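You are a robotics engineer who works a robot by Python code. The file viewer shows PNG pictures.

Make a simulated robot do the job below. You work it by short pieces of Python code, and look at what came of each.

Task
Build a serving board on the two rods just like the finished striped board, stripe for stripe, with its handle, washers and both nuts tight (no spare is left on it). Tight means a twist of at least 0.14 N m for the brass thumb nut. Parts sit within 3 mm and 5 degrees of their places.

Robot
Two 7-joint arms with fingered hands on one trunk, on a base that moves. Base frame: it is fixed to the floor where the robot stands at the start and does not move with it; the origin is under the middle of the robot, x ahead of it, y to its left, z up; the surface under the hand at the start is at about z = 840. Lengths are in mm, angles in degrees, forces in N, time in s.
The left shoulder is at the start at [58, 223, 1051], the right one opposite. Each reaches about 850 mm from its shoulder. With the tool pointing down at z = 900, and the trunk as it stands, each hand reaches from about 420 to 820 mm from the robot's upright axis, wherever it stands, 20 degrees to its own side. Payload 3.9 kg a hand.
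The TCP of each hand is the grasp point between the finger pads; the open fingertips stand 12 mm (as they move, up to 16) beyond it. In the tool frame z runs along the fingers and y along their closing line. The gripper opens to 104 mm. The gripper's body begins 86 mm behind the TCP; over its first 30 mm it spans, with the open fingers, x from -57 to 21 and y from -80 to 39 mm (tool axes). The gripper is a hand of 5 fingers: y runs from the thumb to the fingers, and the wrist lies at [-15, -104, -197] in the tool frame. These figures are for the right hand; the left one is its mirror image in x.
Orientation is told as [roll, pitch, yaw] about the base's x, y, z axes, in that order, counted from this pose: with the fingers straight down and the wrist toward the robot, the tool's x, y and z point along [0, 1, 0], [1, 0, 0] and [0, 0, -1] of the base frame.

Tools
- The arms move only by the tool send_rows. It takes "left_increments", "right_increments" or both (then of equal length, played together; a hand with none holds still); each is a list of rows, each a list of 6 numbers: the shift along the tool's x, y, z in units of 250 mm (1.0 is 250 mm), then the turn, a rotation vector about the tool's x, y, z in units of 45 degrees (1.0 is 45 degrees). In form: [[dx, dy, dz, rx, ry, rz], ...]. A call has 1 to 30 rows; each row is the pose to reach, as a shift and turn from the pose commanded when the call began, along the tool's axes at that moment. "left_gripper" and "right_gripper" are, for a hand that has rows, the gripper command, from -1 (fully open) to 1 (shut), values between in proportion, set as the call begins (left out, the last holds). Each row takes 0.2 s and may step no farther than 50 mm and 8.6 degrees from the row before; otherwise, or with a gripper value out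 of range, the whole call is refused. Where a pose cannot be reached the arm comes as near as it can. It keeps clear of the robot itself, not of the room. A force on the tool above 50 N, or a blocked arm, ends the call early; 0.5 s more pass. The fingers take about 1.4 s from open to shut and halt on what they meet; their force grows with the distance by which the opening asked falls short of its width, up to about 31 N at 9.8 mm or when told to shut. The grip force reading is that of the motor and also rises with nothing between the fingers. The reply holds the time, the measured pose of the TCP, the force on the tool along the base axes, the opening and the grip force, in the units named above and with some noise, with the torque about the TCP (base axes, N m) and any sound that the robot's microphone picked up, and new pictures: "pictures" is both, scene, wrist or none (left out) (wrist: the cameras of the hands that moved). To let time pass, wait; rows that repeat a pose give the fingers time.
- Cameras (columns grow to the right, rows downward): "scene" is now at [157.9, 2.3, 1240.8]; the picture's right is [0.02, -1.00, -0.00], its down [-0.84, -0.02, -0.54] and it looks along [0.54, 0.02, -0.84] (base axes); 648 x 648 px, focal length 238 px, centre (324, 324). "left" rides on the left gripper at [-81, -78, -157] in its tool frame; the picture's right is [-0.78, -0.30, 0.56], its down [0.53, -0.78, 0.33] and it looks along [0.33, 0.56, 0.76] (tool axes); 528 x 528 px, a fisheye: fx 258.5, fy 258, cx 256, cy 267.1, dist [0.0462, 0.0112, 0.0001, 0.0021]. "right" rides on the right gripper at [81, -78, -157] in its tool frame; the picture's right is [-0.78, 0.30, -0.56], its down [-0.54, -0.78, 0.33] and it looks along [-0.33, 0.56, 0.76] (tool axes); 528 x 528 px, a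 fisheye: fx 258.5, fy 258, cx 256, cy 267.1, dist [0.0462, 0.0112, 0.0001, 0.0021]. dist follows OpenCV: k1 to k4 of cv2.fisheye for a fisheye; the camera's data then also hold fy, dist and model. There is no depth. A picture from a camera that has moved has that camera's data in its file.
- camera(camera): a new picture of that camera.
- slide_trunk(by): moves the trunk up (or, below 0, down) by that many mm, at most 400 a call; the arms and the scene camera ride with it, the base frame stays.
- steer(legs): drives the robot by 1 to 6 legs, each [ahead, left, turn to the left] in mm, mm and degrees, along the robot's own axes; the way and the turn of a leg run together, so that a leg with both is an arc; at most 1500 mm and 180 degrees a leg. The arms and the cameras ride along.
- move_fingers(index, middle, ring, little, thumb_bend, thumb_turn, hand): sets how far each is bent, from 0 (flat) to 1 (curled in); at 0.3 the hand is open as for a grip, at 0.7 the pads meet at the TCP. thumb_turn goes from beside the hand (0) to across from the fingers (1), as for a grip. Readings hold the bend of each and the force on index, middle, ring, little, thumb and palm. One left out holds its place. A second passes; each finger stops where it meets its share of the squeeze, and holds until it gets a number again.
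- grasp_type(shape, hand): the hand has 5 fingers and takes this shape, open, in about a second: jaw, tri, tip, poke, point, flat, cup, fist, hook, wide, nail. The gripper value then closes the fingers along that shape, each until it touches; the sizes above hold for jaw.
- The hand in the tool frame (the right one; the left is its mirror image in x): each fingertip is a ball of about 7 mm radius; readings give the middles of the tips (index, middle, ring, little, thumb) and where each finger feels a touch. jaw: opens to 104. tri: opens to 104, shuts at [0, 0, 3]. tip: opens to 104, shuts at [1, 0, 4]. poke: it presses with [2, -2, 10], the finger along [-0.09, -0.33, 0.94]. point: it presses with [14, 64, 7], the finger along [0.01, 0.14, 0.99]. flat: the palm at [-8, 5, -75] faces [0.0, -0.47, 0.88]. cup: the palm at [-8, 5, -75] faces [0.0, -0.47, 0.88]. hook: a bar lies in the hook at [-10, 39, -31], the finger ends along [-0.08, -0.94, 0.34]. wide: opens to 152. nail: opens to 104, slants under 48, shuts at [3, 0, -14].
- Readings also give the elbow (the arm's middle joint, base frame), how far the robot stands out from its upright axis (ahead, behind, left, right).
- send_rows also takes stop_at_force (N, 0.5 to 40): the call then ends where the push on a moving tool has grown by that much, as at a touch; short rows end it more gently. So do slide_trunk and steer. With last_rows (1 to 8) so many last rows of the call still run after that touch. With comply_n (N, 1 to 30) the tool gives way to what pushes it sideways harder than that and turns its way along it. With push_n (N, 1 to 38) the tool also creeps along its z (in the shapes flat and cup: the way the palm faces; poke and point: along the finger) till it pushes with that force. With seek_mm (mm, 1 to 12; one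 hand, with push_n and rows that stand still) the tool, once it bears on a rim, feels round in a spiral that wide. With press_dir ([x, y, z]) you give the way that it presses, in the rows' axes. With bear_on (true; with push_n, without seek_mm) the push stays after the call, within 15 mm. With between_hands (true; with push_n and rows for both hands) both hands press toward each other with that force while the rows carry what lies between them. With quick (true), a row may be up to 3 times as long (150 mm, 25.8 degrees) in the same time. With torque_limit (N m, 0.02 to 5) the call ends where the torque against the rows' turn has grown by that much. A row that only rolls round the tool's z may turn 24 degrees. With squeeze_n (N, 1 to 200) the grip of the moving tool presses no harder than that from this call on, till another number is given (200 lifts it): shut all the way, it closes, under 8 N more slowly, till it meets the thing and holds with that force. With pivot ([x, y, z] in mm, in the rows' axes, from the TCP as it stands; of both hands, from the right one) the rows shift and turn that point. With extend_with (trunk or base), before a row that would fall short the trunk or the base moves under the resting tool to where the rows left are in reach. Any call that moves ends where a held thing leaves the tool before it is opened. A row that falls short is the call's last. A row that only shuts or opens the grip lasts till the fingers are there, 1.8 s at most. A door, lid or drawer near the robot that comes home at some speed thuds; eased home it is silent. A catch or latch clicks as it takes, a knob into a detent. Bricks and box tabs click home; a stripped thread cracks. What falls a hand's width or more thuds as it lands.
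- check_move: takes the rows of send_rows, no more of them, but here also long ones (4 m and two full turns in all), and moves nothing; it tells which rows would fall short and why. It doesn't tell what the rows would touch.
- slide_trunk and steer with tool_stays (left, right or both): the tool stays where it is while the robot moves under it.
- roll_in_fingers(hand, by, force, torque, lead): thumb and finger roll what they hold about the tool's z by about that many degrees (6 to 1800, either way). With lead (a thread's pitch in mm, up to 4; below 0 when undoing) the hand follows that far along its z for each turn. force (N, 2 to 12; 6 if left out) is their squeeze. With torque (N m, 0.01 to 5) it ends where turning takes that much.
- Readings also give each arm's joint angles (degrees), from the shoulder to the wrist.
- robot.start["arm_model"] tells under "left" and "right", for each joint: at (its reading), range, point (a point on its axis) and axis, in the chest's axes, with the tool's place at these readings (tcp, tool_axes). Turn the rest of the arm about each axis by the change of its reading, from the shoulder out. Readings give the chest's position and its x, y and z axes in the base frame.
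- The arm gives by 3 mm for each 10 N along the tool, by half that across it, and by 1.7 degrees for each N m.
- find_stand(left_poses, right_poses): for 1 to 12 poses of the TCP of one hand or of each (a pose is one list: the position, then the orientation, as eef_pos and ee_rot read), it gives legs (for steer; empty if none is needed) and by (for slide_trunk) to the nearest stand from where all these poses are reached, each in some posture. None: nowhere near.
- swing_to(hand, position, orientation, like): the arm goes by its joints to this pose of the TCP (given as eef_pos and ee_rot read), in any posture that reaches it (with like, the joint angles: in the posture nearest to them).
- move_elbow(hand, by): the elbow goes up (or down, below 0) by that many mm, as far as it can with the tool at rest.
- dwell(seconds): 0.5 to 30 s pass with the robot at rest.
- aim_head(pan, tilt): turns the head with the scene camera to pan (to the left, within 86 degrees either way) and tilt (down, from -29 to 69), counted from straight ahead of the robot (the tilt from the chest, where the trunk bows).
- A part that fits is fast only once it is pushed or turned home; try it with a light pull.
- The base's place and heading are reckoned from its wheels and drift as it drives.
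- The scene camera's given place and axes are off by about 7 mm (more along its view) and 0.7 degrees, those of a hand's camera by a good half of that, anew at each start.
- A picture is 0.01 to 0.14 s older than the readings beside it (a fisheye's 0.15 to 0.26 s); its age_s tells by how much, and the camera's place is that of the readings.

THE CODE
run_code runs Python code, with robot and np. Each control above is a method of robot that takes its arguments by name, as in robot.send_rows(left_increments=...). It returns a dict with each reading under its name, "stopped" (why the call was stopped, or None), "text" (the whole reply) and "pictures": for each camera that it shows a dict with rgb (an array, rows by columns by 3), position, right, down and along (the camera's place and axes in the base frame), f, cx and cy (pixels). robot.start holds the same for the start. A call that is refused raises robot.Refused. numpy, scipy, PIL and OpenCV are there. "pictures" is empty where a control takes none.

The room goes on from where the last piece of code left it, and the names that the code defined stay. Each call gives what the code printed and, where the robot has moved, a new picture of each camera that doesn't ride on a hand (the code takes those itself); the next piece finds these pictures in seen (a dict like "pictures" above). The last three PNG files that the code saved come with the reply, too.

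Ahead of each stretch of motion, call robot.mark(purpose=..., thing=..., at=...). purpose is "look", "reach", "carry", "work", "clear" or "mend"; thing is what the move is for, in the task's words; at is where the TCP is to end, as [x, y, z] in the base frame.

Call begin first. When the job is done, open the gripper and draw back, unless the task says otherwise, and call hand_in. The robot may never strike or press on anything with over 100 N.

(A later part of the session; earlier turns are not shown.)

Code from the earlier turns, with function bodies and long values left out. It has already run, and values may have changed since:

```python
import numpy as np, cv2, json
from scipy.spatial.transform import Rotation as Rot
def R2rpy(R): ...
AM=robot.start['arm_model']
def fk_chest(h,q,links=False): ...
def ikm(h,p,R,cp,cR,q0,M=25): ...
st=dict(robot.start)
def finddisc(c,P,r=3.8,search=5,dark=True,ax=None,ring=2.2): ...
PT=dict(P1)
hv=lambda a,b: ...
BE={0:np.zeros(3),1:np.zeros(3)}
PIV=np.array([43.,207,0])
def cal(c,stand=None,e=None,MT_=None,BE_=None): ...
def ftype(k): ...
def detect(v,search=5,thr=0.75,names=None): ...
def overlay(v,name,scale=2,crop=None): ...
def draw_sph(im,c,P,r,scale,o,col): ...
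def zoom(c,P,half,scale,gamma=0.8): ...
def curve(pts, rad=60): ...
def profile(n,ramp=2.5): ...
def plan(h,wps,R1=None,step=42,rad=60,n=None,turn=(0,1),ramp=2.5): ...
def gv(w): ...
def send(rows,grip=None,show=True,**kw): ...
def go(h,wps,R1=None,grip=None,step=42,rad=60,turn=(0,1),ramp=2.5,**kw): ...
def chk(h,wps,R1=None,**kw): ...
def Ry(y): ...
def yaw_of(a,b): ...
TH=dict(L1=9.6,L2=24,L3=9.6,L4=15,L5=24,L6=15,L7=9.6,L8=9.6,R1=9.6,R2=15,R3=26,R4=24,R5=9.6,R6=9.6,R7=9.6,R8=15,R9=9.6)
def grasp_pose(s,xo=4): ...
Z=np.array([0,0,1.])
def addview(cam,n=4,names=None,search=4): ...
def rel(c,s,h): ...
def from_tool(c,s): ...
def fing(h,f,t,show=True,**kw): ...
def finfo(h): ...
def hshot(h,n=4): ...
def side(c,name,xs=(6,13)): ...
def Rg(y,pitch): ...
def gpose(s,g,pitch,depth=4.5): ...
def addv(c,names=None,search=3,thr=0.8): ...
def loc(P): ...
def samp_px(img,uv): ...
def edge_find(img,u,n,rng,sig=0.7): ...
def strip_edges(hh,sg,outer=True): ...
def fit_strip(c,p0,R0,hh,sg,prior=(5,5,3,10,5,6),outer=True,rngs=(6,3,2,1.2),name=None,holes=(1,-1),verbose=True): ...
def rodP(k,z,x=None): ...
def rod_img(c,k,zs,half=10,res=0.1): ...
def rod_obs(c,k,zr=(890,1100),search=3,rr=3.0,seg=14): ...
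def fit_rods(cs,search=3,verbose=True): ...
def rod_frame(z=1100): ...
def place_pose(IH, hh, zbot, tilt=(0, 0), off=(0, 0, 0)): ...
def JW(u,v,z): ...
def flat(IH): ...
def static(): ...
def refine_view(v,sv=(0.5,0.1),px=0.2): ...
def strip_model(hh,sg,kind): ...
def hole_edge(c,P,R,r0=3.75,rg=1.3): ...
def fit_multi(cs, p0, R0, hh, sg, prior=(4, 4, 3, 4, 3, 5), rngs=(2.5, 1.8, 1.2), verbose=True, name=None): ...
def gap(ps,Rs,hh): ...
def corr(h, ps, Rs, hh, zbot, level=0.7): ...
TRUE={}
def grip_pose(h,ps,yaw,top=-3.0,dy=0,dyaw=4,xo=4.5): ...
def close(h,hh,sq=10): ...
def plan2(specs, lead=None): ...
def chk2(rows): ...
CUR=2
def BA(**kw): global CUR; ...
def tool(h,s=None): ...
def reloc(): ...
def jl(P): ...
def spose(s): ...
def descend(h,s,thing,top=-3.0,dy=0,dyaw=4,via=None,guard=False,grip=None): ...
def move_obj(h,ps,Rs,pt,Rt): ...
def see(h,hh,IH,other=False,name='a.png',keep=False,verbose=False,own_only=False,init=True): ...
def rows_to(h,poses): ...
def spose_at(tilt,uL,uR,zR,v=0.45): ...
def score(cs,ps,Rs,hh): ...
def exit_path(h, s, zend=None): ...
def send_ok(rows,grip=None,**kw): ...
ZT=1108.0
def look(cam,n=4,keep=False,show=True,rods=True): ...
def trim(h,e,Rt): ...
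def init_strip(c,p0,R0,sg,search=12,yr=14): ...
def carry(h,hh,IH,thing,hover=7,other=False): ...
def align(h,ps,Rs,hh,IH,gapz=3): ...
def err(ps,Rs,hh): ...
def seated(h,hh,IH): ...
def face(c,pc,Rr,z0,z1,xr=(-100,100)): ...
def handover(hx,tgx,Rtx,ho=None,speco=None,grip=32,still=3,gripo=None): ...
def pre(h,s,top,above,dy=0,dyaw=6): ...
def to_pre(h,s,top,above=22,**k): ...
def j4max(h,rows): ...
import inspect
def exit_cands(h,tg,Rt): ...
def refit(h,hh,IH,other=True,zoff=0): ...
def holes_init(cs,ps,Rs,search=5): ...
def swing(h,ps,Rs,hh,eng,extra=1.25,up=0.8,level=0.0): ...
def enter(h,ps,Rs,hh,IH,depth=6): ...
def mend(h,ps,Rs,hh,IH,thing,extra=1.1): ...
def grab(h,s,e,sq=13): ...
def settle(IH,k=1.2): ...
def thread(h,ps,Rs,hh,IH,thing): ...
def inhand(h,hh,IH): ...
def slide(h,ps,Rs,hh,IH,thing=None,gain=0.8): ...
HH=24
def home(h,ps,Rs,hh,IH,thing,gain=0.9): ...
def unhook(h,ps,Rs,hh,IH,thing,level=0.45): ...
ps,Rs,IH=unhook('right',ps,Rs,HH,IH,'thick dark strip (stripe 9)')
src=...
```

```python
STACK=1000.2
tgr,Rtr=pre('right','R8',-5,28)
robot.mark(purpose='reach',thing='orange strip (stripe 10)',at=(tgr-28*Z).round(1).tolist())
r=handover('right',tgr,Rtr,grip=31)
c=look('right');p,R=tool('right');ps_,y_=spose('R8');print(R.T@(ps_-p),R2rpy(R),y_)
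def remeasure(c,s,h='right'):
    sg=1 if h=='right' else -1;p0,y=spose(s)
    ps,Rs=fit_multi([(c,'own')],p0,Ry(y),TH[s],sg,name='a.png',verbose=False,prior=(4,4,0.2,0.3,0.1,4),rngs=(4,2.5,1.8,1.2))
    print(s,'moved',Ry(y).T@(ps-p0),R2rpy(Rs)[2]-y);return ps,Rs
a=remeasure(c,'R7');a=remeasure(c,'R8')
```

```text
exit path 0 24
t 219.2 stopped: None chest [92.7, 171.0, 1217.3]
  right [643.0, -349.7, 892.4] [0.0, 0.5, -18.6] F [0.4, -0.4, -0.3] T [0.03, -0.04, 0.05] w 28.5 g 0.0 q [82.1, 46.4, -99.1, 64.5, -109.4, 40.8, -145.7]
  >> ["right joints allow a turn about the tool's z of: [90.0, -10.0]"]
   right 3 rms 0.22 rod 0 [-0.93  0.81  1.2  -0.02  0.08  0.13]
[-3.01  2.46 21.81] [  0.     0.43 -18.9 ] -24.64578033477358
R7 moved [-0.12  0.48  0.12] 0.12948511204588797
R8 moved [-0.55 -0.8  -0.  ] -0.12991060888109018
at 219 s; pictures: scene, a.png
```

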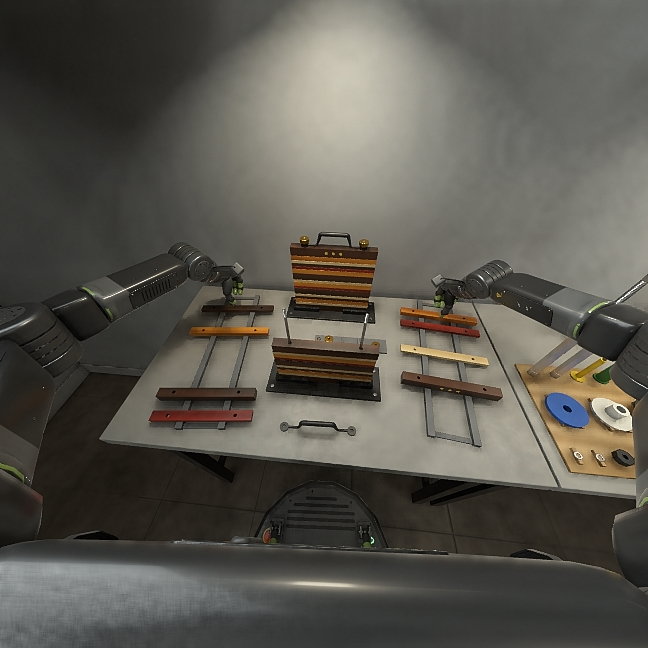

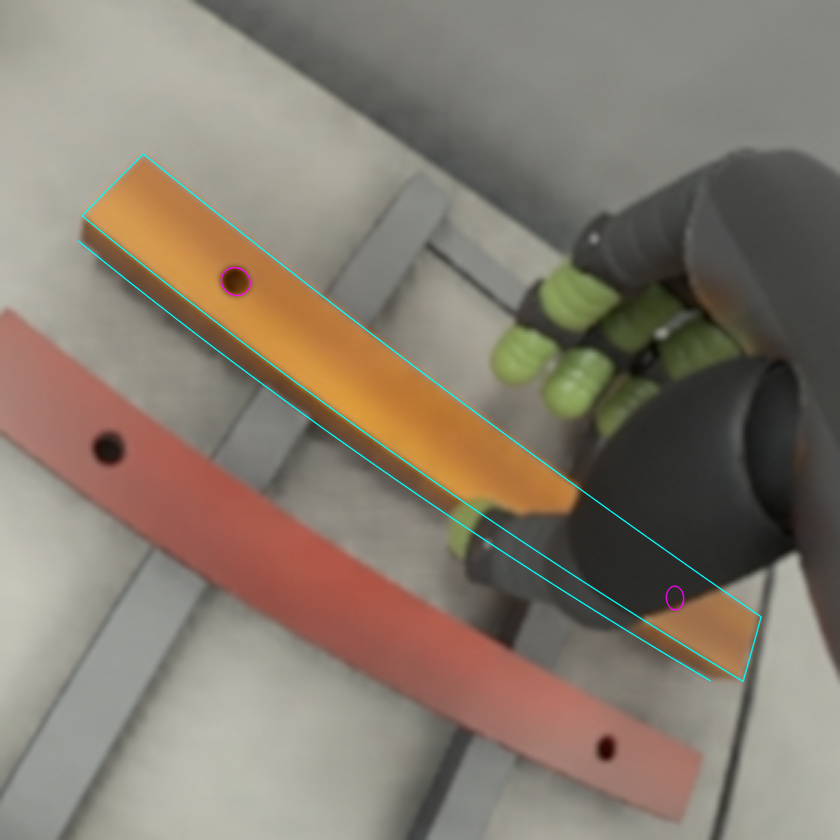

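```python
e,tg,Rt=descend('right','R8','orange strip (stripe 10)',top=-5,dy=0.5,dyaw=6)
if not st['stopped'] and np.linalg.norm(e[:2])<2.6 and abs(e[2])<2.5: ps,Rs,IH=grab('right','R8',e,sq=14)
```

```text
t 220.0 stopped: None chest [93.5, 170.1, 1215.8]
  right [647.0, -347.0, 863.2] [0.1, 0.1, -18.6] F [0.0, -0.1, 0.3] T [-0.03, 0.0, -0.03] w 28.5 g 0.0 q [80.3, 44.4, -101.6, 61.5, -109.4, 36.8, -144.6]
  >> ["right joints allow a turn about the tool's z of: [80.0, -10.0]"]
  bend [0.58, 0.58, 0.59, 0.58, 0.6, 1.0] ff [0.0, 0.0, 0.0, 0.1, 0.0, 0.1] 
  tips [[5.5, 23.0, 3.4], [-11.3, 24.0, 4.3], [-27.7, 22.5, -0.5], [-43.5, 25.4, -12.0], [-0.2, -23.0, 2.6]] 
  touch None jaw
   right 2 rms 0.11 rod 0 [ 3.39 -0.67 -3.69  0.03  0.03  0.02]
  off target (x,y,z tool) [ 1.53  1.01 -4.24] [0.05 0.09 0.13]
at 220 s; pictures: scene
```

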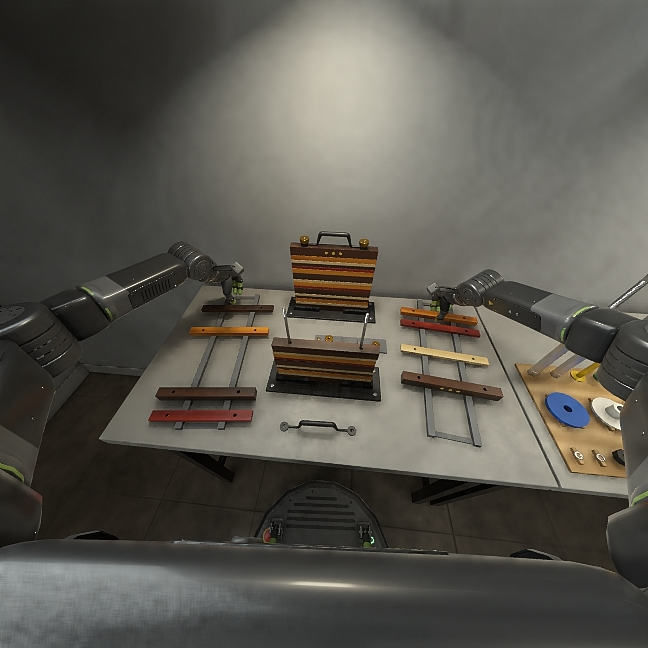

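```python
TRUE.pop('right',None)
ps,Rs,IH=grab('right','R8',e,sq=14)
```

```text
t 221.2 stopped: None chest [93.2, 170.2, 1215.8]
  right [646.5, -347.4, 865.0] [0.1, 0.0, -18.5] F [-0.5, -0.2, 0.2] T [-0.01, -0.01, 0.03] w 13.8 g 13.8 q [80.4, 44.4, -101.6, 61.6, -109.5, 36.8, -144.5]
  >> ["right joints allow a turn about the tool's z of: [80.0, -10.0]"]
  bend [0.62, 0.63, 0.65, 0.68, 0.65, 1.0] ff [8.9, 2.8, 2.5, 0.0, 14.3, 0.0] 
  tips [[6.2, 17.2, 5.2], [-11.0, 16.2, 3.8], [-28.1, 13.3, 0.9], [-42.6, 13.4, -12.4], [-0.1, -17.7, 3.9]] 
  touch [[5.9, 12.3, 4.9], [-11.1, 10.5, 4.6], [-26.9, 8.3, 1.0], None, [0.1, -12.9, 3.7]] jaw
   right 2 rms 0.00 rod 0 [0. 0. 0. 0. 0. 0.]
  strip [ 641.55 -354.84  868.85] [ -0.25  -0.15 -25.53] gap(v,u,z) L,R [-354.31  268.54 -254.5  -352.97  247.36 -253.8 ] 
  in hand [-6.83 -0.4  -3.86] [-0.14 -0.36  6.87]
at 221 s; pictures: scene, a.png
```

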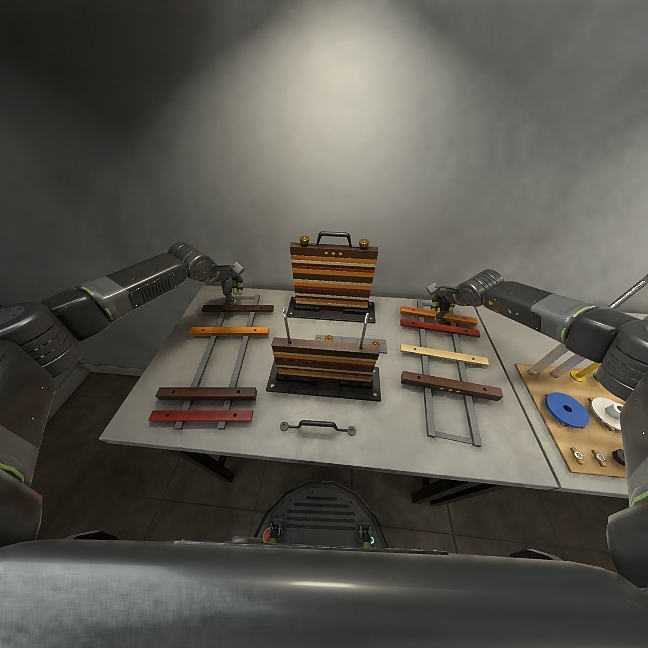

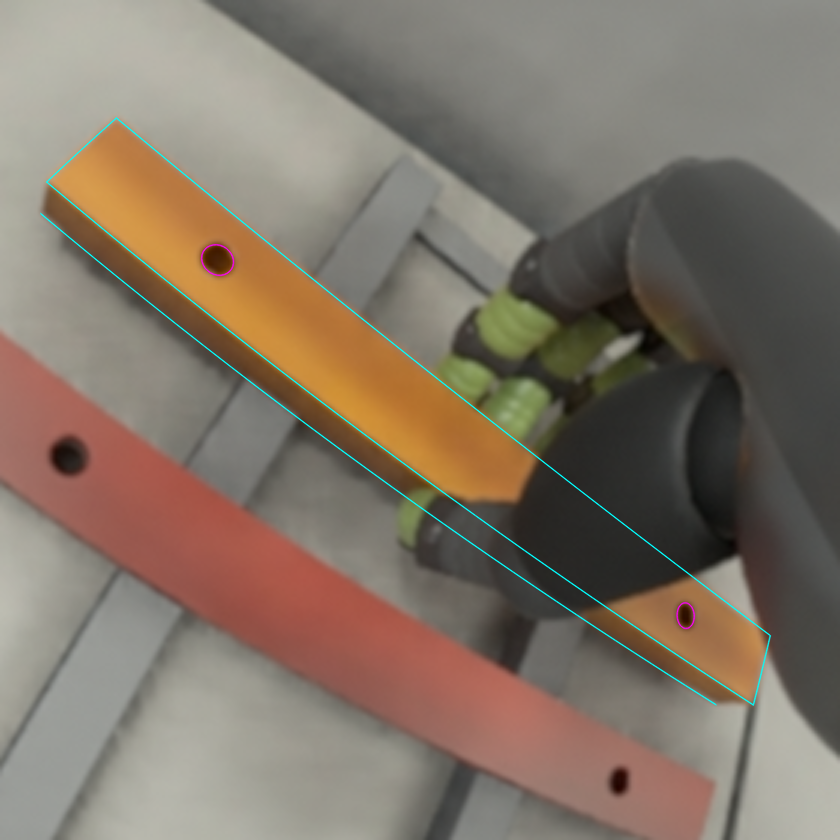

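```python
HH=15
ps,Rs,IH=carry('right',HH,settle(IH,1.0),'orange strip (stripe 10)')
ok=False
if gap(ps,Rs,HH)[:,2].min()>3 and err(ps,Rs,HH)<6: ps,Rs,IH,ok=thread('right',ps,Rs,HH,IH,'')
```

```text
t 226.8 stopped: None chest [92.7, 171.3, 1213.4]
  right [505.9, 69.0, 1123.4] [-0.1, 0.0, -10.9] F [0.0, -1.0, -1.0] T [0.02, -0.04, 0.0] w 15.1 g 14.0 q [114.9, 20.8, -92.9, 116.8, -104.6, 86.8, -86.3]
  >> ["right joints allow a turn about the tool's z of: [310.0, -60.0]"]
  bend [0.63, 0.64, 0.65, 0.68, 0.64, 1.0] ff [8.3, 2.5, 3.8, 0.0, 14.6, 0.1] 
  tips [[7.2, 15.4, 4.1], [-10.0, 16.2, 3.0], [-28.0, 14.8, 0.2], [-42.6, 13.4, -12.4], [-0.9, -17.5, 3.8]] 
  touch [[6.8, 11.6, 5.3], [-10.0, 10.3, 3.5], [-26.2, 8.9, 0.0], None, [-1.3, -12.7, 3.4]] jaw
   right 15 rms 0.10 rod 10 [ 0.25 -1.29 -0.23  0.01  0.05  0.04]
   scene 17 rms 0.12 rod 10 [-0.36 -0.04  0.15 -0.01  0.03 -0.  ]
  fit [-0.09 -0.21 -0.28 -1.58 -0.08 -0.04] sd [0.1  0.17 0.29 1.02 0.14 0.08]
     own bias [ 0.   -0.16 -0.01] mad 0.08 holes [ 0.03  0.08 -0.18 -0.03]
     scene bias [-0.03  0.09  0.06] mad 0.16 holes [-0.22  0.   -0.15 -0.14]
  strip [ 504.35   61.47 1128.38] [ -0.55  -1.79 -15.41] gap(v,u,z) L,R [ 0.13 -3.75  4.63  0.22  3.2   6.16] 
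  in hand [-7.27 -0.04 -4.14] [-1.71 -0.51  4.32]
   right 14 rms 0.09 rod 10 [ 0.78 -0.31 -0.11 -0.02  0.01 -0.06]
  strip [ 504.12   60.23 1125.84] [ -0.17  -1.34 -17.82] gap(v,u,z) L,R [-0.97 -0.38  2.61 -1.03 -0.11  3.08] 
  in hand [-7.1  -0.13 -4.26] [-1.88 -0.56  4.69]
err 1.037101035845691
t 229.2 stopped: None chest [92.8, 171.3, 1213.4]
  right [507.1, 69.5, 1112.6] [0.2, 1.2, -13.4] F [0.0, 0.6, 0.0] T [-0.02, -0.01, 0.0] w 14.7 g 14.0 q [113.8, 20.1, -93.7, 116.3, -104.8, 87.3, -83.8]
  >> ["right joints allow a turn about the tool's z of: [300.0, -60.0]"]
   right 14 rms 0.11 rod 7 [0.69 0.7  0.07 0.15 0.06 0.05]
  fit [ 0.   -0.   -0.   -0.07 -0.    0.  ] sd [0.1  0.15 0.27 1.   0.16 0.08]
     own bias [-0.23 -0.12  0.07] mad 0.05 holes [-0.07  0.03  0.03  0.02]
     scene bias [-0.12  0.04 -0.05] mad 0.16 holes [ 0.01  0.13  0.21 -0.01]
  strip [ 504.01   61.55 1117.53] [ -0.68  -1.9  -18.67] gap(v,u,z) L,R [ 0.11  0.47 -6.4   0.07 -1.68 -4.52] 
  in hand [-6.64 -0.39 -4.67] [-2.92 -0.94  5.14]
  ENTER ok dtilt -0.35
at 229 s; pictures: scene, a.png
```

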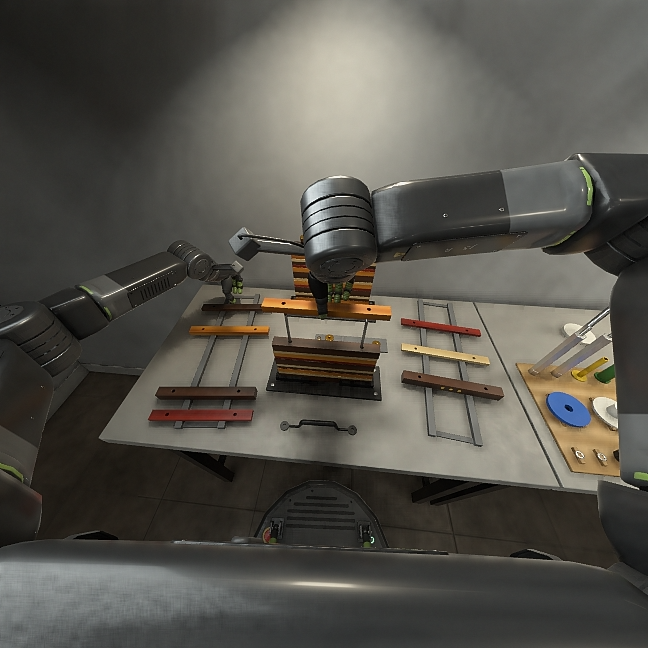

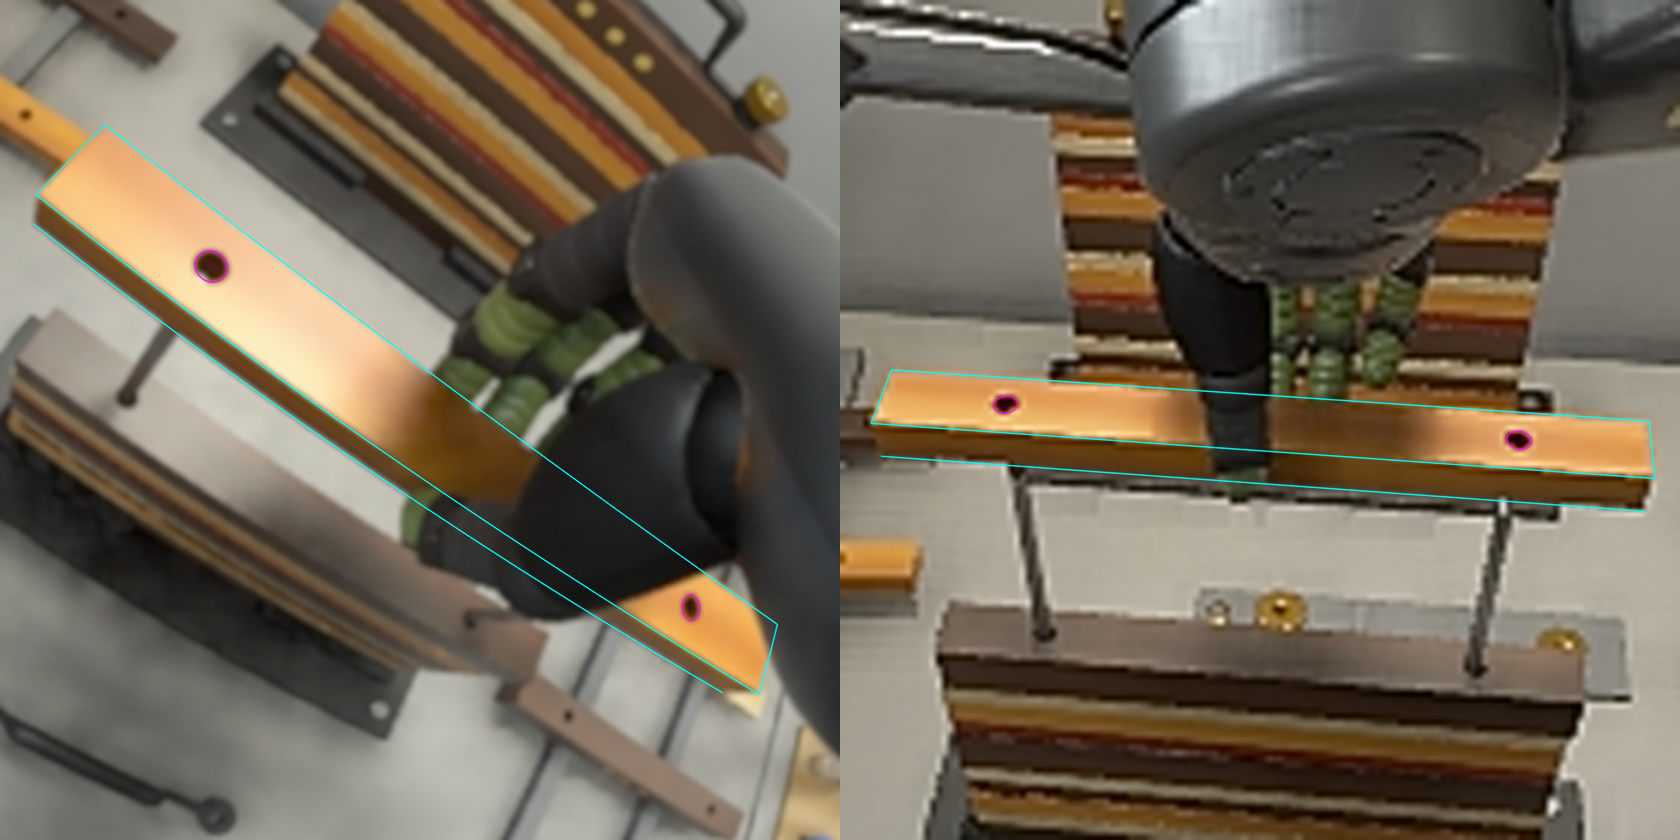

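```python
def home(h,ps,Rs,hh,IH,thing,gain=0.9,tries=2):
    res=slide(h,ps,Rs,hh,IH,thing,gain=gain)
    for i in range(tries):
        if res is not None or st[h+'_gripper_width']<12.5 or st[h+'_finger forces'][4]<8: break
        ps,Rs,IH,cs=refit(h,hh,IH,other=False);g=gap(ps,Rs,hh)
        if not(err(ps,Rs,hh)<2.3 and abs(g[:,2].max()+22.5)<1.8): break
        if g[:,2].min()<-25.5:
            ps,Rs,IH=unhook(h,ps,Rs,hh,IH,thing);g=gap(ps,Rs,hh)
            if abs(g[0,2]-g[1,2])>5: break
            res=slide(h,ps,Rs,hh,IH,thing,gain=0.6)
        else: res=slide(h,ps,Rs,hh,IH,thing,gain=1.0)
    finfo(h);return res,ps,Rs,IH
res,ps,Rs,IH=home('right',ps,Rs,HH,IH,'orange strip (stripe 10)',gain=0.8)
```

```text
inhand shift [ 0.06 -0.15 -0.35] turn [ 0.88 -0.59  0.86]
t 233.5 stopped: stopped in row 5 (right hand): the force on the tool changed by as much as was asked; the commanded pose now lies on the row's line, as far along as the tool got chest [92.8, 171.3, 1213.4]
  right [508.1, 68.8, 1010.7] [0.9, 1.7, -12.7] F [0.4, -0.2, 0.2] T [-0.03, -0.03, 0.02] w 14.7 g 13.5 q [103.3, 19.3, -102.5, 119.1, -119.4, 82.2, -77.0]
  >> ["right joints allow a turn about the tool's z of: [300.0, -60.0]", "stopped in row 5 (right hand): the force on the tool changed by as much as was asked; the commanded pose now lies on the row's line, as far along as the tool got"]
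   right 14 rms 0.11 rod 0 [-0.14  0.22  0.06  0.11  0.02 -0.09]
  seated top 1015.6 expected 1015.2 [  0.03  -1.1  -18.38] TCP z 1010.6 in hand [-6.67 -0.85 -5.09]
  bend [0.63, 0.64, 0.66, 0.68, 0.64, 1.0] ff [8.6, 2.8, 3.2, 0.0, 14.5, 0.1] 
  tips [[7.3, 15.7, 3.7], [-11.1, 14.9, 4.0], [-28.6, 13.2, -0.1], [-42.6, 13.4, -12.4], [-0.3, -17.9, 3.8]] 
  touch [[7.3, 12.3, 4.3], [-10.8, 9.4, 3.7], [-26.8, 7.6, 0.0], None, [-1.7, -12.8, 2.4]] jaw
at 233 s; pictures: scene, a.png
```

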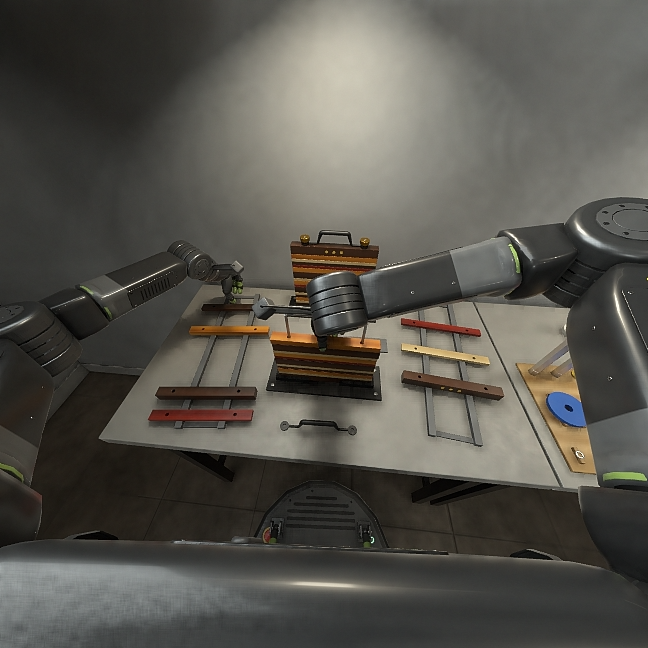

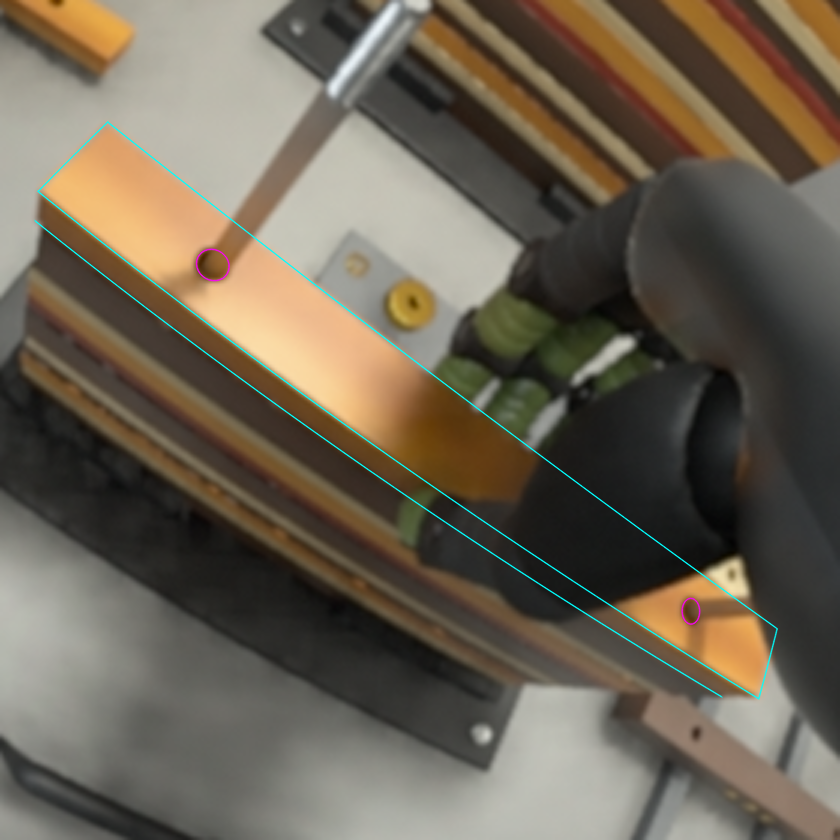

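```python
STACK=1015.4
import itertools
print(AM['left']['range'],AM['right']['range'])
cp=np.array(st['chest position']);cR=np.array(st['chest axes']).T
def W2B(P):
    b=BE[CUR];Rz=Rot.from_euler('z',b[2],degrees=True).as_matrix();return Rz.T@(P-PIV-[b[0],b[1],0])+PIV
def armpts(h,q,cp,cR):
    t,Rt,pts,axs=fk_chest(h,q);return np.array([jl(cp+cR@x) for x in pts])
for h,ks in (('left',['wL','nL']),('right',['wR','nR'])):
    sg=1 if h=='right' else -1
    for k in ks:
        for dyaw in (60,75,90,105):
            R=Ry(-17.93+sg*dyaw);p=np.r_[PT[k][:2],850]
            q,e,mm,j=ikm(h,p,R,cp,cR,st[h+'_joint angles'])
            A=armpts(h,q,cp,cR);cam=jl(p+R@[sg*81,-78,-157])
            print(h,k,dyaw,'err %.1f margin %.0f j%d'%(e,mm,j),q.round(0),'elbow',A[3].round(0),'wrist',A[5].round(0),'cam',cam.round(0))
```

```text
[[-66.0, 170.0], [-23.0, 147.0], [-147.0, 147.0], [2.0, 144.0], [-164.0, 164.0], [-115.0, 115.0], [-172.0, 172.0]] [[-66.0, 170.0], [-23.0, 147.0], [-147.0, 147.0], [2.0, 144.0], [-164.0, 164.0], [-115.0, 115.0], [-172.0, 172.0]]
left wL 60 err 0.0 margin 46 j2 [ 69.  23. -84.  73.  83. -46. -19.] elbow [-122.  332. 1099.] wrist [  96.  128. 1047.] cam [  26.   57. 1007.]
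left wL 75 err 0.0 margin 43 j2 [ 69.  20. -81.  65.  96. -53. -45.] elbow [-116.  315. 1096.] wrist [ 123.  135. 1047.] cam [  37.   84. 1007.]
left wL 90 err 0.0 margin 38 j2 [ 69.  15. -79.  54. 104. -63. -66.] elbow [-106.  288. 1098.] wrist [ 150.  134. 1047.] cam [  54.  108. 1007.]
left wL 105 err 0.0 margin 31 j2 [ 71.   8. -80.  39. 110. -74. -86.] elbow [ -94.  248. 1107.] wrist [ 177.  127. 1047.] cam [  77.  126. 1007.]
left nL 60 err 0.0 margin 43 j2 [ 70.  20. -86.  73.  80. -45. -13.] elbow [-114.  314. 1100.] wrist [  90.   96. 1047.] cam [  20.   25. 1007.]
left nL 75 err 0.0 margin 40 j2 [ 68.  17. -81.  65.  92. -52. -40.] elbow [-112.  297. 1092.] wrist [ 116.  102. 1047.] cam [  30.   52. 1007.]
left nL 90 err 0.0 margin 35 j2 [ 70.  12. -81.  54. 104. -61. -63.] elbow [-102.  272. 1099.] wrist [ 144.  102. 1047.] cam [  48.   76. 1007.]
left nL 105 err 0.0 margin 28 j2 [ 71.   5. -79.  40. 107. -73. -83.] elbow [ -94.  232. 1103.] wrist [ 170.   95. 1047.] cam [  71.   94. 1007.]
right wR 60 err 9.5 margin 0 j7 [  98.   28. -133.   89.  -90.   14. -172.] elbow [ -71. -365. 1235.] wrist [  67. -172. 1047.] cam [  10. -106. 1007.]
right wR 75 err 16.3 margin 0 j3 [ 102.   21. -147.   81. -164.  -18. -101.] elbow [ -61. -331. 1257.] wrist [  96. -195. 1036.] cam [  20. -133. 1007.]
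right wR 90 err 27.0 margin 0 j3 [ 100.   20. -147.   74. -164.  -31. -112.] elbow [ -58. -324. 1244.] wrist [ 120. -202. 1030.] cam [  38. -157. 1007.]
right wR 105 err 42.0 margin 0 j3 [  96.   18. -147.   65. -164.  -45. -122.] elbow [ -54. -312. 1226.] wrist [ 144. -206. 1022.] cam [  61. -175. 1007.]
right nR 60 err 18.7 margin 0 j7 [ 104.   32. -144.   93.  -90.    5. -172.] elbow [ -84. -388. 1263.] wrist [  55. -230. 1045.] cam [   9. -170. 1007.]
right nR 75 err 25.0 margin 0 j3 [ 102.   31. -147.   83. -164.  -21. -109.] elbow [ -79. -382. 1250.] wrist [  90. -262. 1029.] cam [  20. -197. 1007.]
right nR 90 err 37.7 margin 0 j3 [  99.   28. -147.   74. -164.  -35. -119.] elbow [ -73. -370. 1236.] wrist [ 116. -271. 1021.] cam [  37. -221. 1007.]
right nR 105 err 53.3 margin 0 j3 [  94.   25. -147.   63. -164.  -51. -127.] elbow [ -65. -352. 1215.] wrist [ 146. -277. 1011.] cam [  60. -239. 1007.]
at 233 s; pictures: none, as the robot has not moved
```

```python
def descend(h,s,thing,top=-3.0,dy=0,dyaw=6,via=None,guard=False,grip=None):
    ps,y=spose(s);tg,Rt=grip_pose(h,ps,y,top,dy,dyaw)
    look(h,show=False);p,R=tool(h)
    wps=(via or [])+[tg+min(45,(p[2]-tg[2])*.7)*Z,tg]
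    robot.mark(purpose='reach',thing=thing,at=tg.round(1).tolist())
    t=chk(h,wps,Rt,rad=25,turn=(0,.6))
    if not t.startswith('every'): print(t);return None
    kw=dict(stop_at_force=3) if guard else {}
    rows=plan(h,wps,Rt,step=9 if guard else 16,rad=25,turn=(0,.6),ramp=1.5)
    r=send({h:rows+[rows[-1]]*(1 if guard else 2)},{h:grip},**kw);finfo(h)
    c=look(h);p,R=tool(h);e=Rt.T@(p-tg);print('  off target (x,y,z tool)',e,np.degrees(Rot.from_matrix(Rt.T@R).as_rotvec()))
    return e,tg,Rt
tgr,Rtr=pre('right','R7',-2.0,22)
robot.mark(purpose='reach',thing='red strip (stripe 11)',at=(tgr-22*Z).round(1).tolist())
r=handover('right',tgr,Rtr,grip=31)
c=look('right');p,R=tool('right');ps_,y_=spose('R7');print(R.T@(ps_-p),R2rpy(R),y_)
a=remeasure(c,'R7')
```

```text
exit path 0 23
t 239.8 stopped: None chest [93.7, 170.6, 1214.3]
  right [598.1, -327.6, 882.6] [0.3, -0.2, -18.4] F [-0.9, 0.9, -0.5] T [0.01, 0.02, 0.01] w 32.1 g 0.0 q [83.7, 54.3, -103.8, 80.9, -119.7, 40.4, -131.6]
  >> ["right joints allow a turn about the tool's z of: [110.0, -20.0]"]
   right 4 rms 0.19 rod 0 [-1.3   0.88  0.96  0.02 -0.07 -0.16]
[-5.21  0.16 18.14] [  0.27  -0.13 -18.4 ] -24.58403661368944
R7 moved [0.12 0.85 0.1 ] 0.2831623810495607
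at 240 s; pictures: scene, a.png
```

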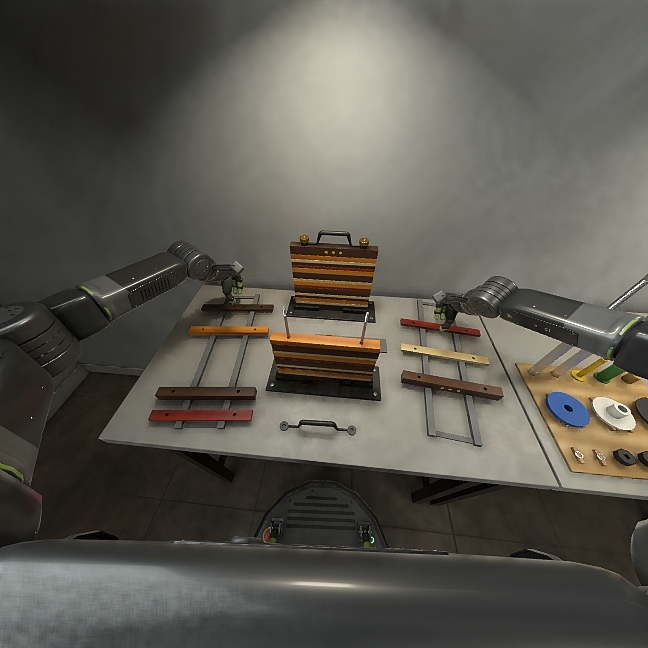

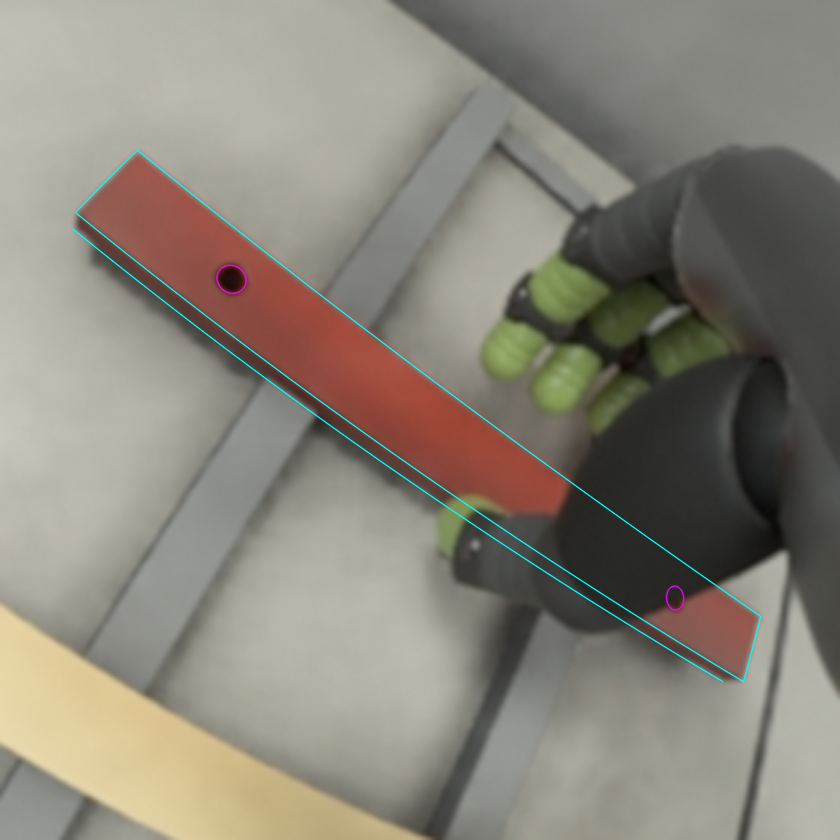

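```python
e,tg,Rt=descend('right','R7','red strip (stripe 11)',top=-1.9,dy=-0.3,dyaw=6)
if not st['stopped'] and np.linalg.norm(e[:2])<2.6 and abs(e[2])<1.0: ps,Rs,IH=grab('right','R7',e,sq=13)
```

```text
t 240.8 stopped: None chest [93.6, 170.5, 1214.3]
  right [598.1, -328.3, 861.6] [-0.1, 0.0, -18.7] F [0.1, 0.2, -1.1] T [0.0, -0.04, 0.03] w 32.1 g 0.0 q [81.5, 53.0, -104.1, 79.0, -121.7, 38.9, -129.9]
  >> ["right joints allow a turn about the tool's z of: [110.0, -10.0]"]
  bend [0.58, 0.58, 0.59, 0.58, 0.58, 1.0] ff [0.0, 0.0, 0.1, 0.0, 0.0, 0.0] 
  tips [[7.0, 22.9, 4.2], [-11.1, 23.2, 3.1], [-27.6, 23.1, -0.9], [-43.1, 25.1, -12.5], [-0.8, -24.1, 2.7]] 
  touch None jaw
   right 4 rms 0.24 rod 0 [-0.47  0.2   0.93 -0.02 -0.   -0.02]
  off target (x,y,z tool) [-0.47  0.37  0.18] [ 0.02 -0.11  0.27]
t 242.4 stopped: None chest [93.7, 170.6, 1214.3]
  right [598.2, -328.4, 862.0] [-0.1, -0.1, -18.7] F [-0.2, -0.3, 0.5] T [-0.03, -0.02, 0.04] w 19.3 g 13.0 q [81.6, 53.0, -104.1, 79.0, -121.8, 39.0, -129.9]
  >> ["right joints allow a turn about the tool's z of: [110.0, -10.0]"]
  bend [0.62, 0.63, 0.65, 0.67, 0.63, 1.0] ff [6.9, 3.6, 1.9, 0.1, 12.2, 0.0] 
  tips [[4.5, 17.9, 3.9], [-11.2, 15.7, 4.0], [-27.9, 13.9, 0.0], [-42.0, 13.3, -11.9], [0.9, -17.6, 2.9]] 
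  touch [[6.2, 12.9, 4.0], [-11.7, 10.9, 3.8], [-26.7, 8.7, 0.9], None, [-0.2, -12.6, 2.7]] jaw
   right 3 rms 0.13 rod 0 [-1.02 -0.28  0.31 -0.02  0.01 -0.13]
  strip [ 595.54 -333.33  862.48] [ -0.15  -0.24 -27.01] gap(v,u,z) L,R [-348.27  220.2  -254.94 -346.33  194.93 -254.51] 
  in hand [-4.58  0.94 -1.12] [-0.17  0.02  8.23]
at 242 s; pictures: scene, a.png
```

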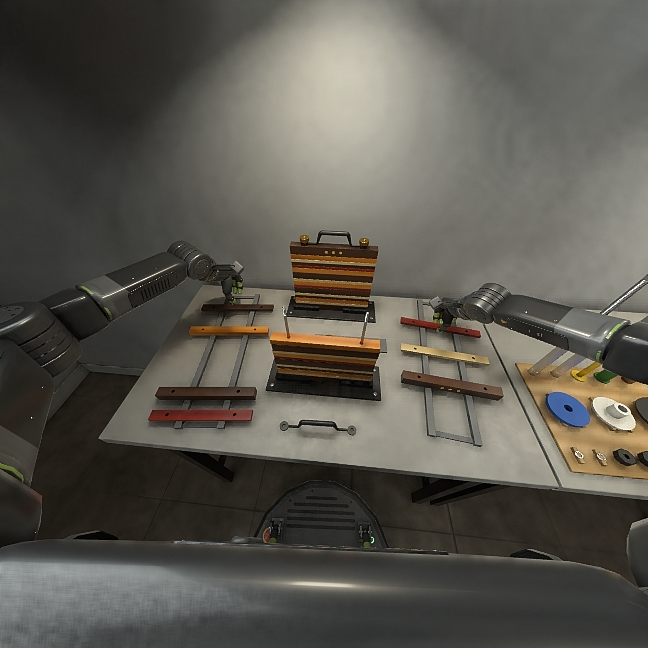

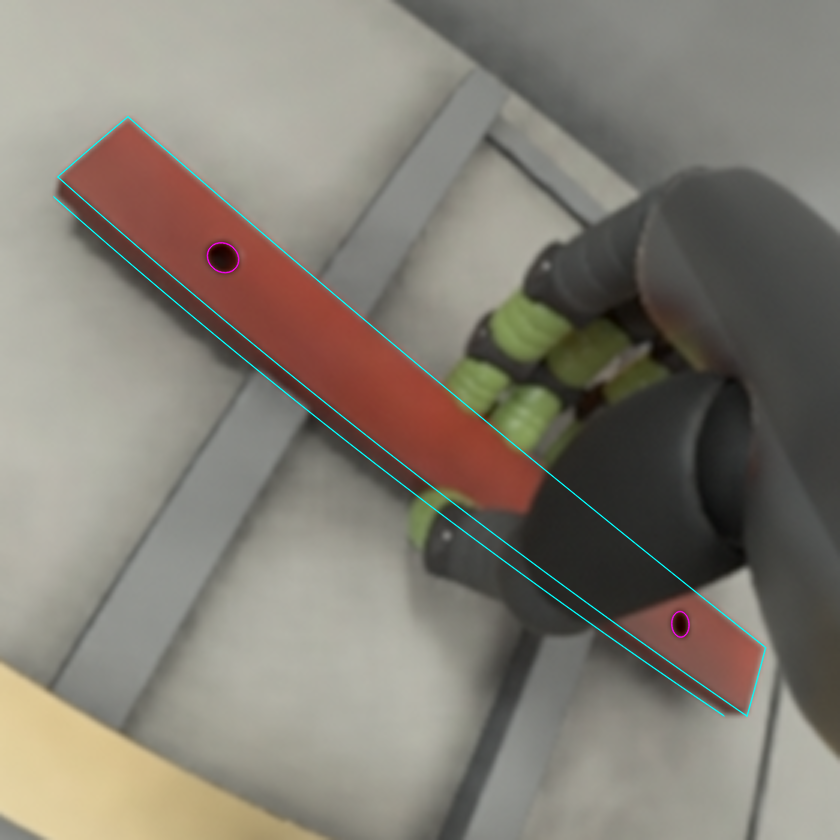

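```python
HH=9.1
ps,Rs,IH=carry('right',HH,settle(IH,1.4),'red strip (stripe 11)')
ok=False
if gap(ps,Rs,HH)[:,2].min()>3 and err(ps,Rs,HH)<6: ps,Rs,IH,ok=thread('right',ps,Rs,HH,IH,'')
```

```text
t 247.7 stopped: None chest [93.6, 171.5, 1213.4]
  right [505.0, 65.0, 1123.0] [0.1, 0.1, -10.8] F [0.0, -1.2, 0.2] T [0.03, 0.0, 0.03] w 19.1 g 12.8 q [114.4, 21.8, -92.8, 117.4, -104.9, 86.7, -86.7]
  >> ["right joints allow a turn about the tool's z of: [310.0, -60.0]"]
  bend [0.62, 0.63, 0.65, 0.67, 0.62, 1.0] ff [6.4, 3.4, 2.2, 0.1, 11.8, 0.1] 
  tips [[6.2, 17.1, 3.8], [-11.2, 15.7, 4.0], [-27.9, 13.9, 0.0], [-42.0, 13.3, -11.9], [-0.4, -16.6, 3.1]] 
  touch [[6.2, 13.3, 3.8], [-11.5, 11.1, 3.4], [-26.0, 9.0, 1.2], None, [-0.8, -12.2, 3.4]] jaw
   right 15 rms 0.07 rod 6 [ 0.13 -1.22 -0.44  0.02  0.14  0.07]
   scene 16 rms 0.11 rod 6 [-0.27 -0.05 -0.04 -0.    0.03 -0.01]
  fit [-0.21  0.15  0.36  0.32  0.79 -1.29] sd [0.11 0.3  0.47 1.23 0.19 0.11]
     own bias [-0.05 -0.84 -0.07] mad 0.05 holes [-0.02  0.07 -0.14 -0.2 ]
     scene bias [-0.2   0.08  0.31] mad 0.16 holes [-0.68 -0.31 -0.48 -0.25]
  strip [ 504.57   59.45 1124.81] [  0.85   0.13 -17.76] gap(v,u,z) L,R [-1.4  -0.17  8.9  -1.45  0.29  6.52] 
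  in hand [-5.    0.79 -0.76] [0.09 0.83 6.71]
   right 15 rms 0.12 rod 4 [-0.16 -0.4   0.4  -0.03  0.02 -0.04]
  strip [ 503.72   60.06 1119.37] [  0.49  -0.26 -17.64] gap(v,u,z) L,R [-1.13 -1.28  2.95 -1.19 -0.47  1.59] 
  in hand [-4.96  0.48 -1.36] [-0.39  1.02  6.58]
err 1.7097442304245496
t 249.9 stopped: None chest [93.7, 171.6, 1213.4]
  right [506.8, 66.3, 1112.5] [-1.0, 0.3, -10.9] F [-0.6, 0.2, 0.1] T [0.0, 0.02, 0.03] w 19.1 g 13.1 q [113.6, 20.4, -93.9, 117.1, -106.1, 86.9, -86.0]
  >> ["right joints allow a turn about the tool's z of: [300.0, -60.0]"]
   right 15 rms 0.09 rod 5 [-0.99 -0.05  0.91  0.04  0.08  0.  ]
  fit [ 0.01  0.    0.01 -0.13 -0.01  0.  ] sd [0.22 0.2  0.3  1.38 0.21 0.11]
     own bias [-0.42 -0.79 -0.04] mad 0.06 holes [-0.05 -0.14]
     scene bias [-0.13 -0.06  0.05] mad 0.19 holes [ 0.08  0.    0.08 -0.17]
  strip [ 505.78   61.32 1112.74] [ -0.39  -1.94 -17.83] gap(v,u,z) L,R [ 0.57  0.85 -4.9   0.51  1.08 -3.82] 
  in hand [-4.53  0.57 -1.22] [-2.07  0.56  6.79]
  ENTER ok dtilt -0.37
at 250 s; pictures: scene, a.png
```

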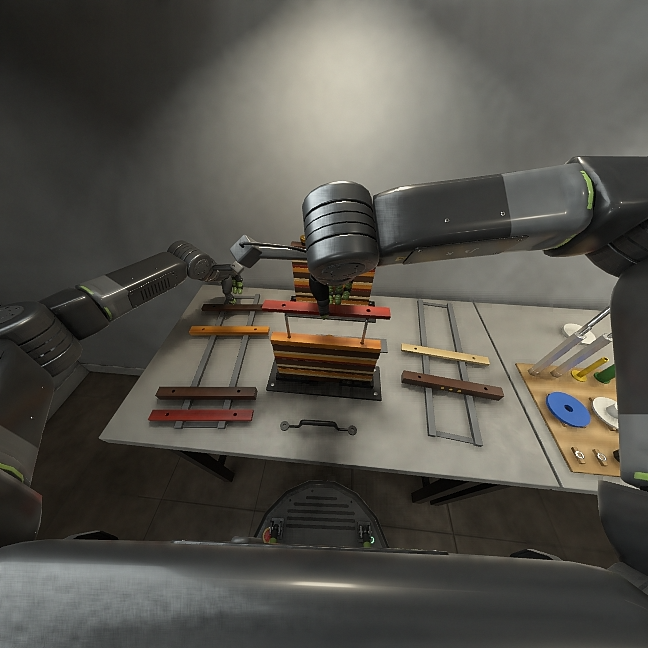

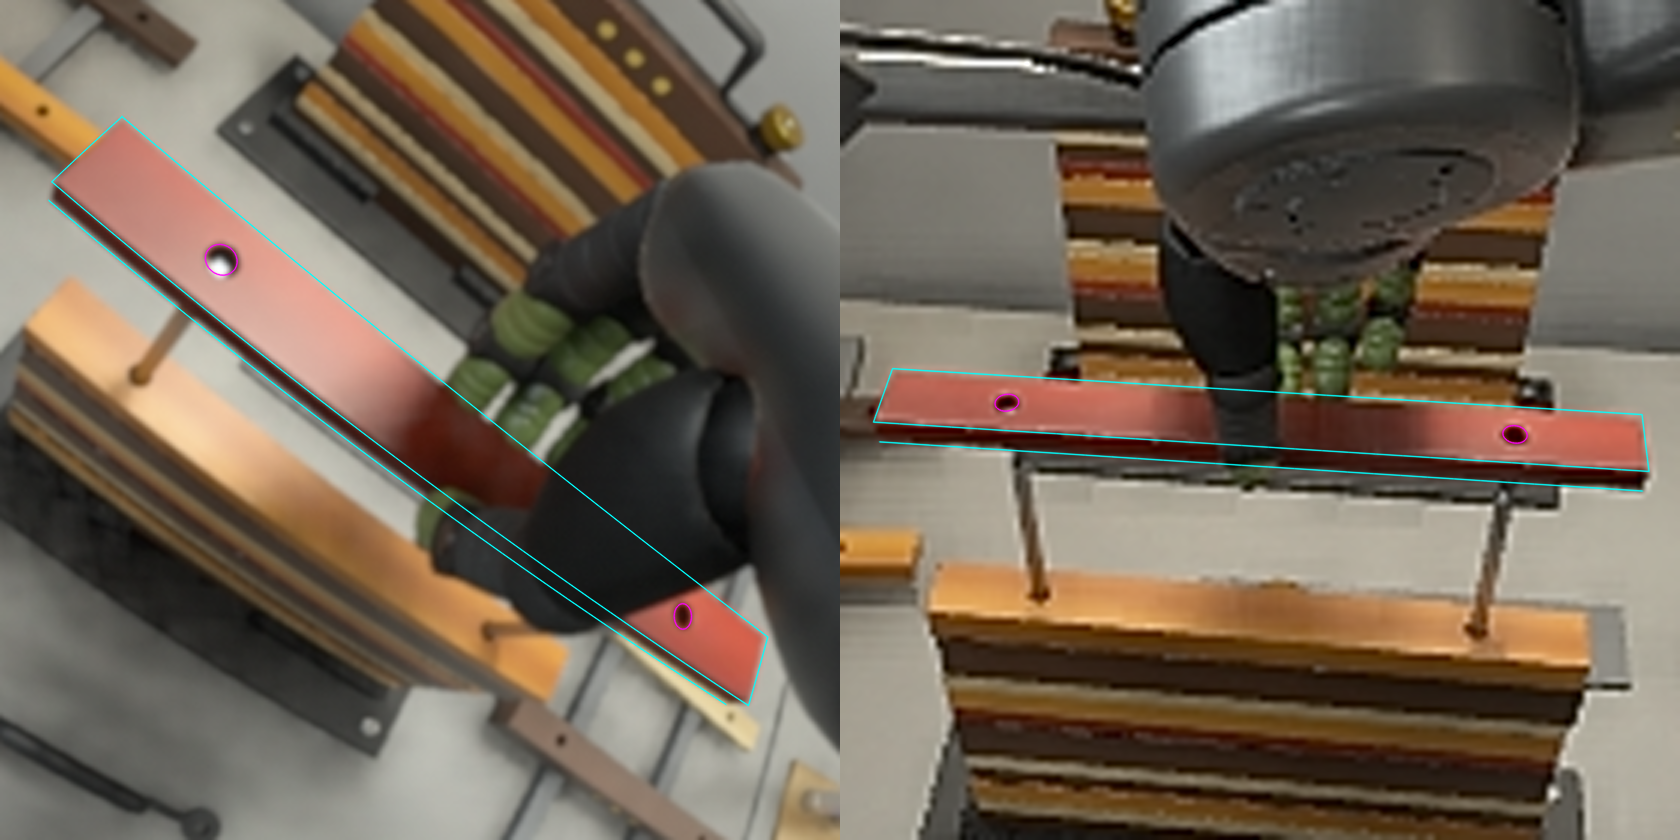

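```python
res,ps,Rs,IH=home('right',ps,Rs,HH,IH,'red strip (stripe 11)',gain=0.7)
```

```text
inhand shift [0.46 0.59 0.72] turn [ 0.21 -0.41  0.15]
t 254.0 stopped: stopped in row 4 (right hand): the force on the tool changed by as much as was asked; the commanded pose now lies on the row's line, as far along as the tool got chest [94.6, 172.7, 1211.0]
  right [507.1, 66.9, 1023.4] [-0.7, 0.8, -11.4] F [-0.7, 0.6, 1.4] T [-0.04, 0.0, -0.01] w 18.6 g 13.6 q [106.2, 19.0, -102.4, 119.6, -117.4, 82.6, -78.5]
  >> ["right joints allow a turn about the tool's z of: [300.0, -60.0]", "stopped in row 4 (right hand): the force on the tool changed by as much as was asked; the commanded pose now lies on the row's line, as far along as the tool got"]
   right 13 rms 0.15 rod 0 [-0.14  0.14  0.37  0.11 -0.07  0.03]
  seated top 1024.6 expected 1024.5 [ -0.11  -0.39 -17.68] TCP z 1022.9 in hand [-4.78  0.06 -1.63]
  bend [0.63, 0.64, 0.66, 0.67, 0.62, 1.0] ff [6.0, 3.8, 2.1, 0.0, 11.9, 0.1] 
  tips [[6.2, 17.1, 3.8], [-10.4, 15.0, 3.8], [-27.0, 13.8, -0.8], [-42.0, 13.3, -11.9], [-0.4, -17.9, 2.7]] 
  touch [[6.4, 12.2, 3.6], [-9.8, 11.1, 3.7], [-27.4, 8.4, 1.0], None, [0.0, -12.3, 2.7]] jaw
at 254 s; pictures: scene, a.png
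```

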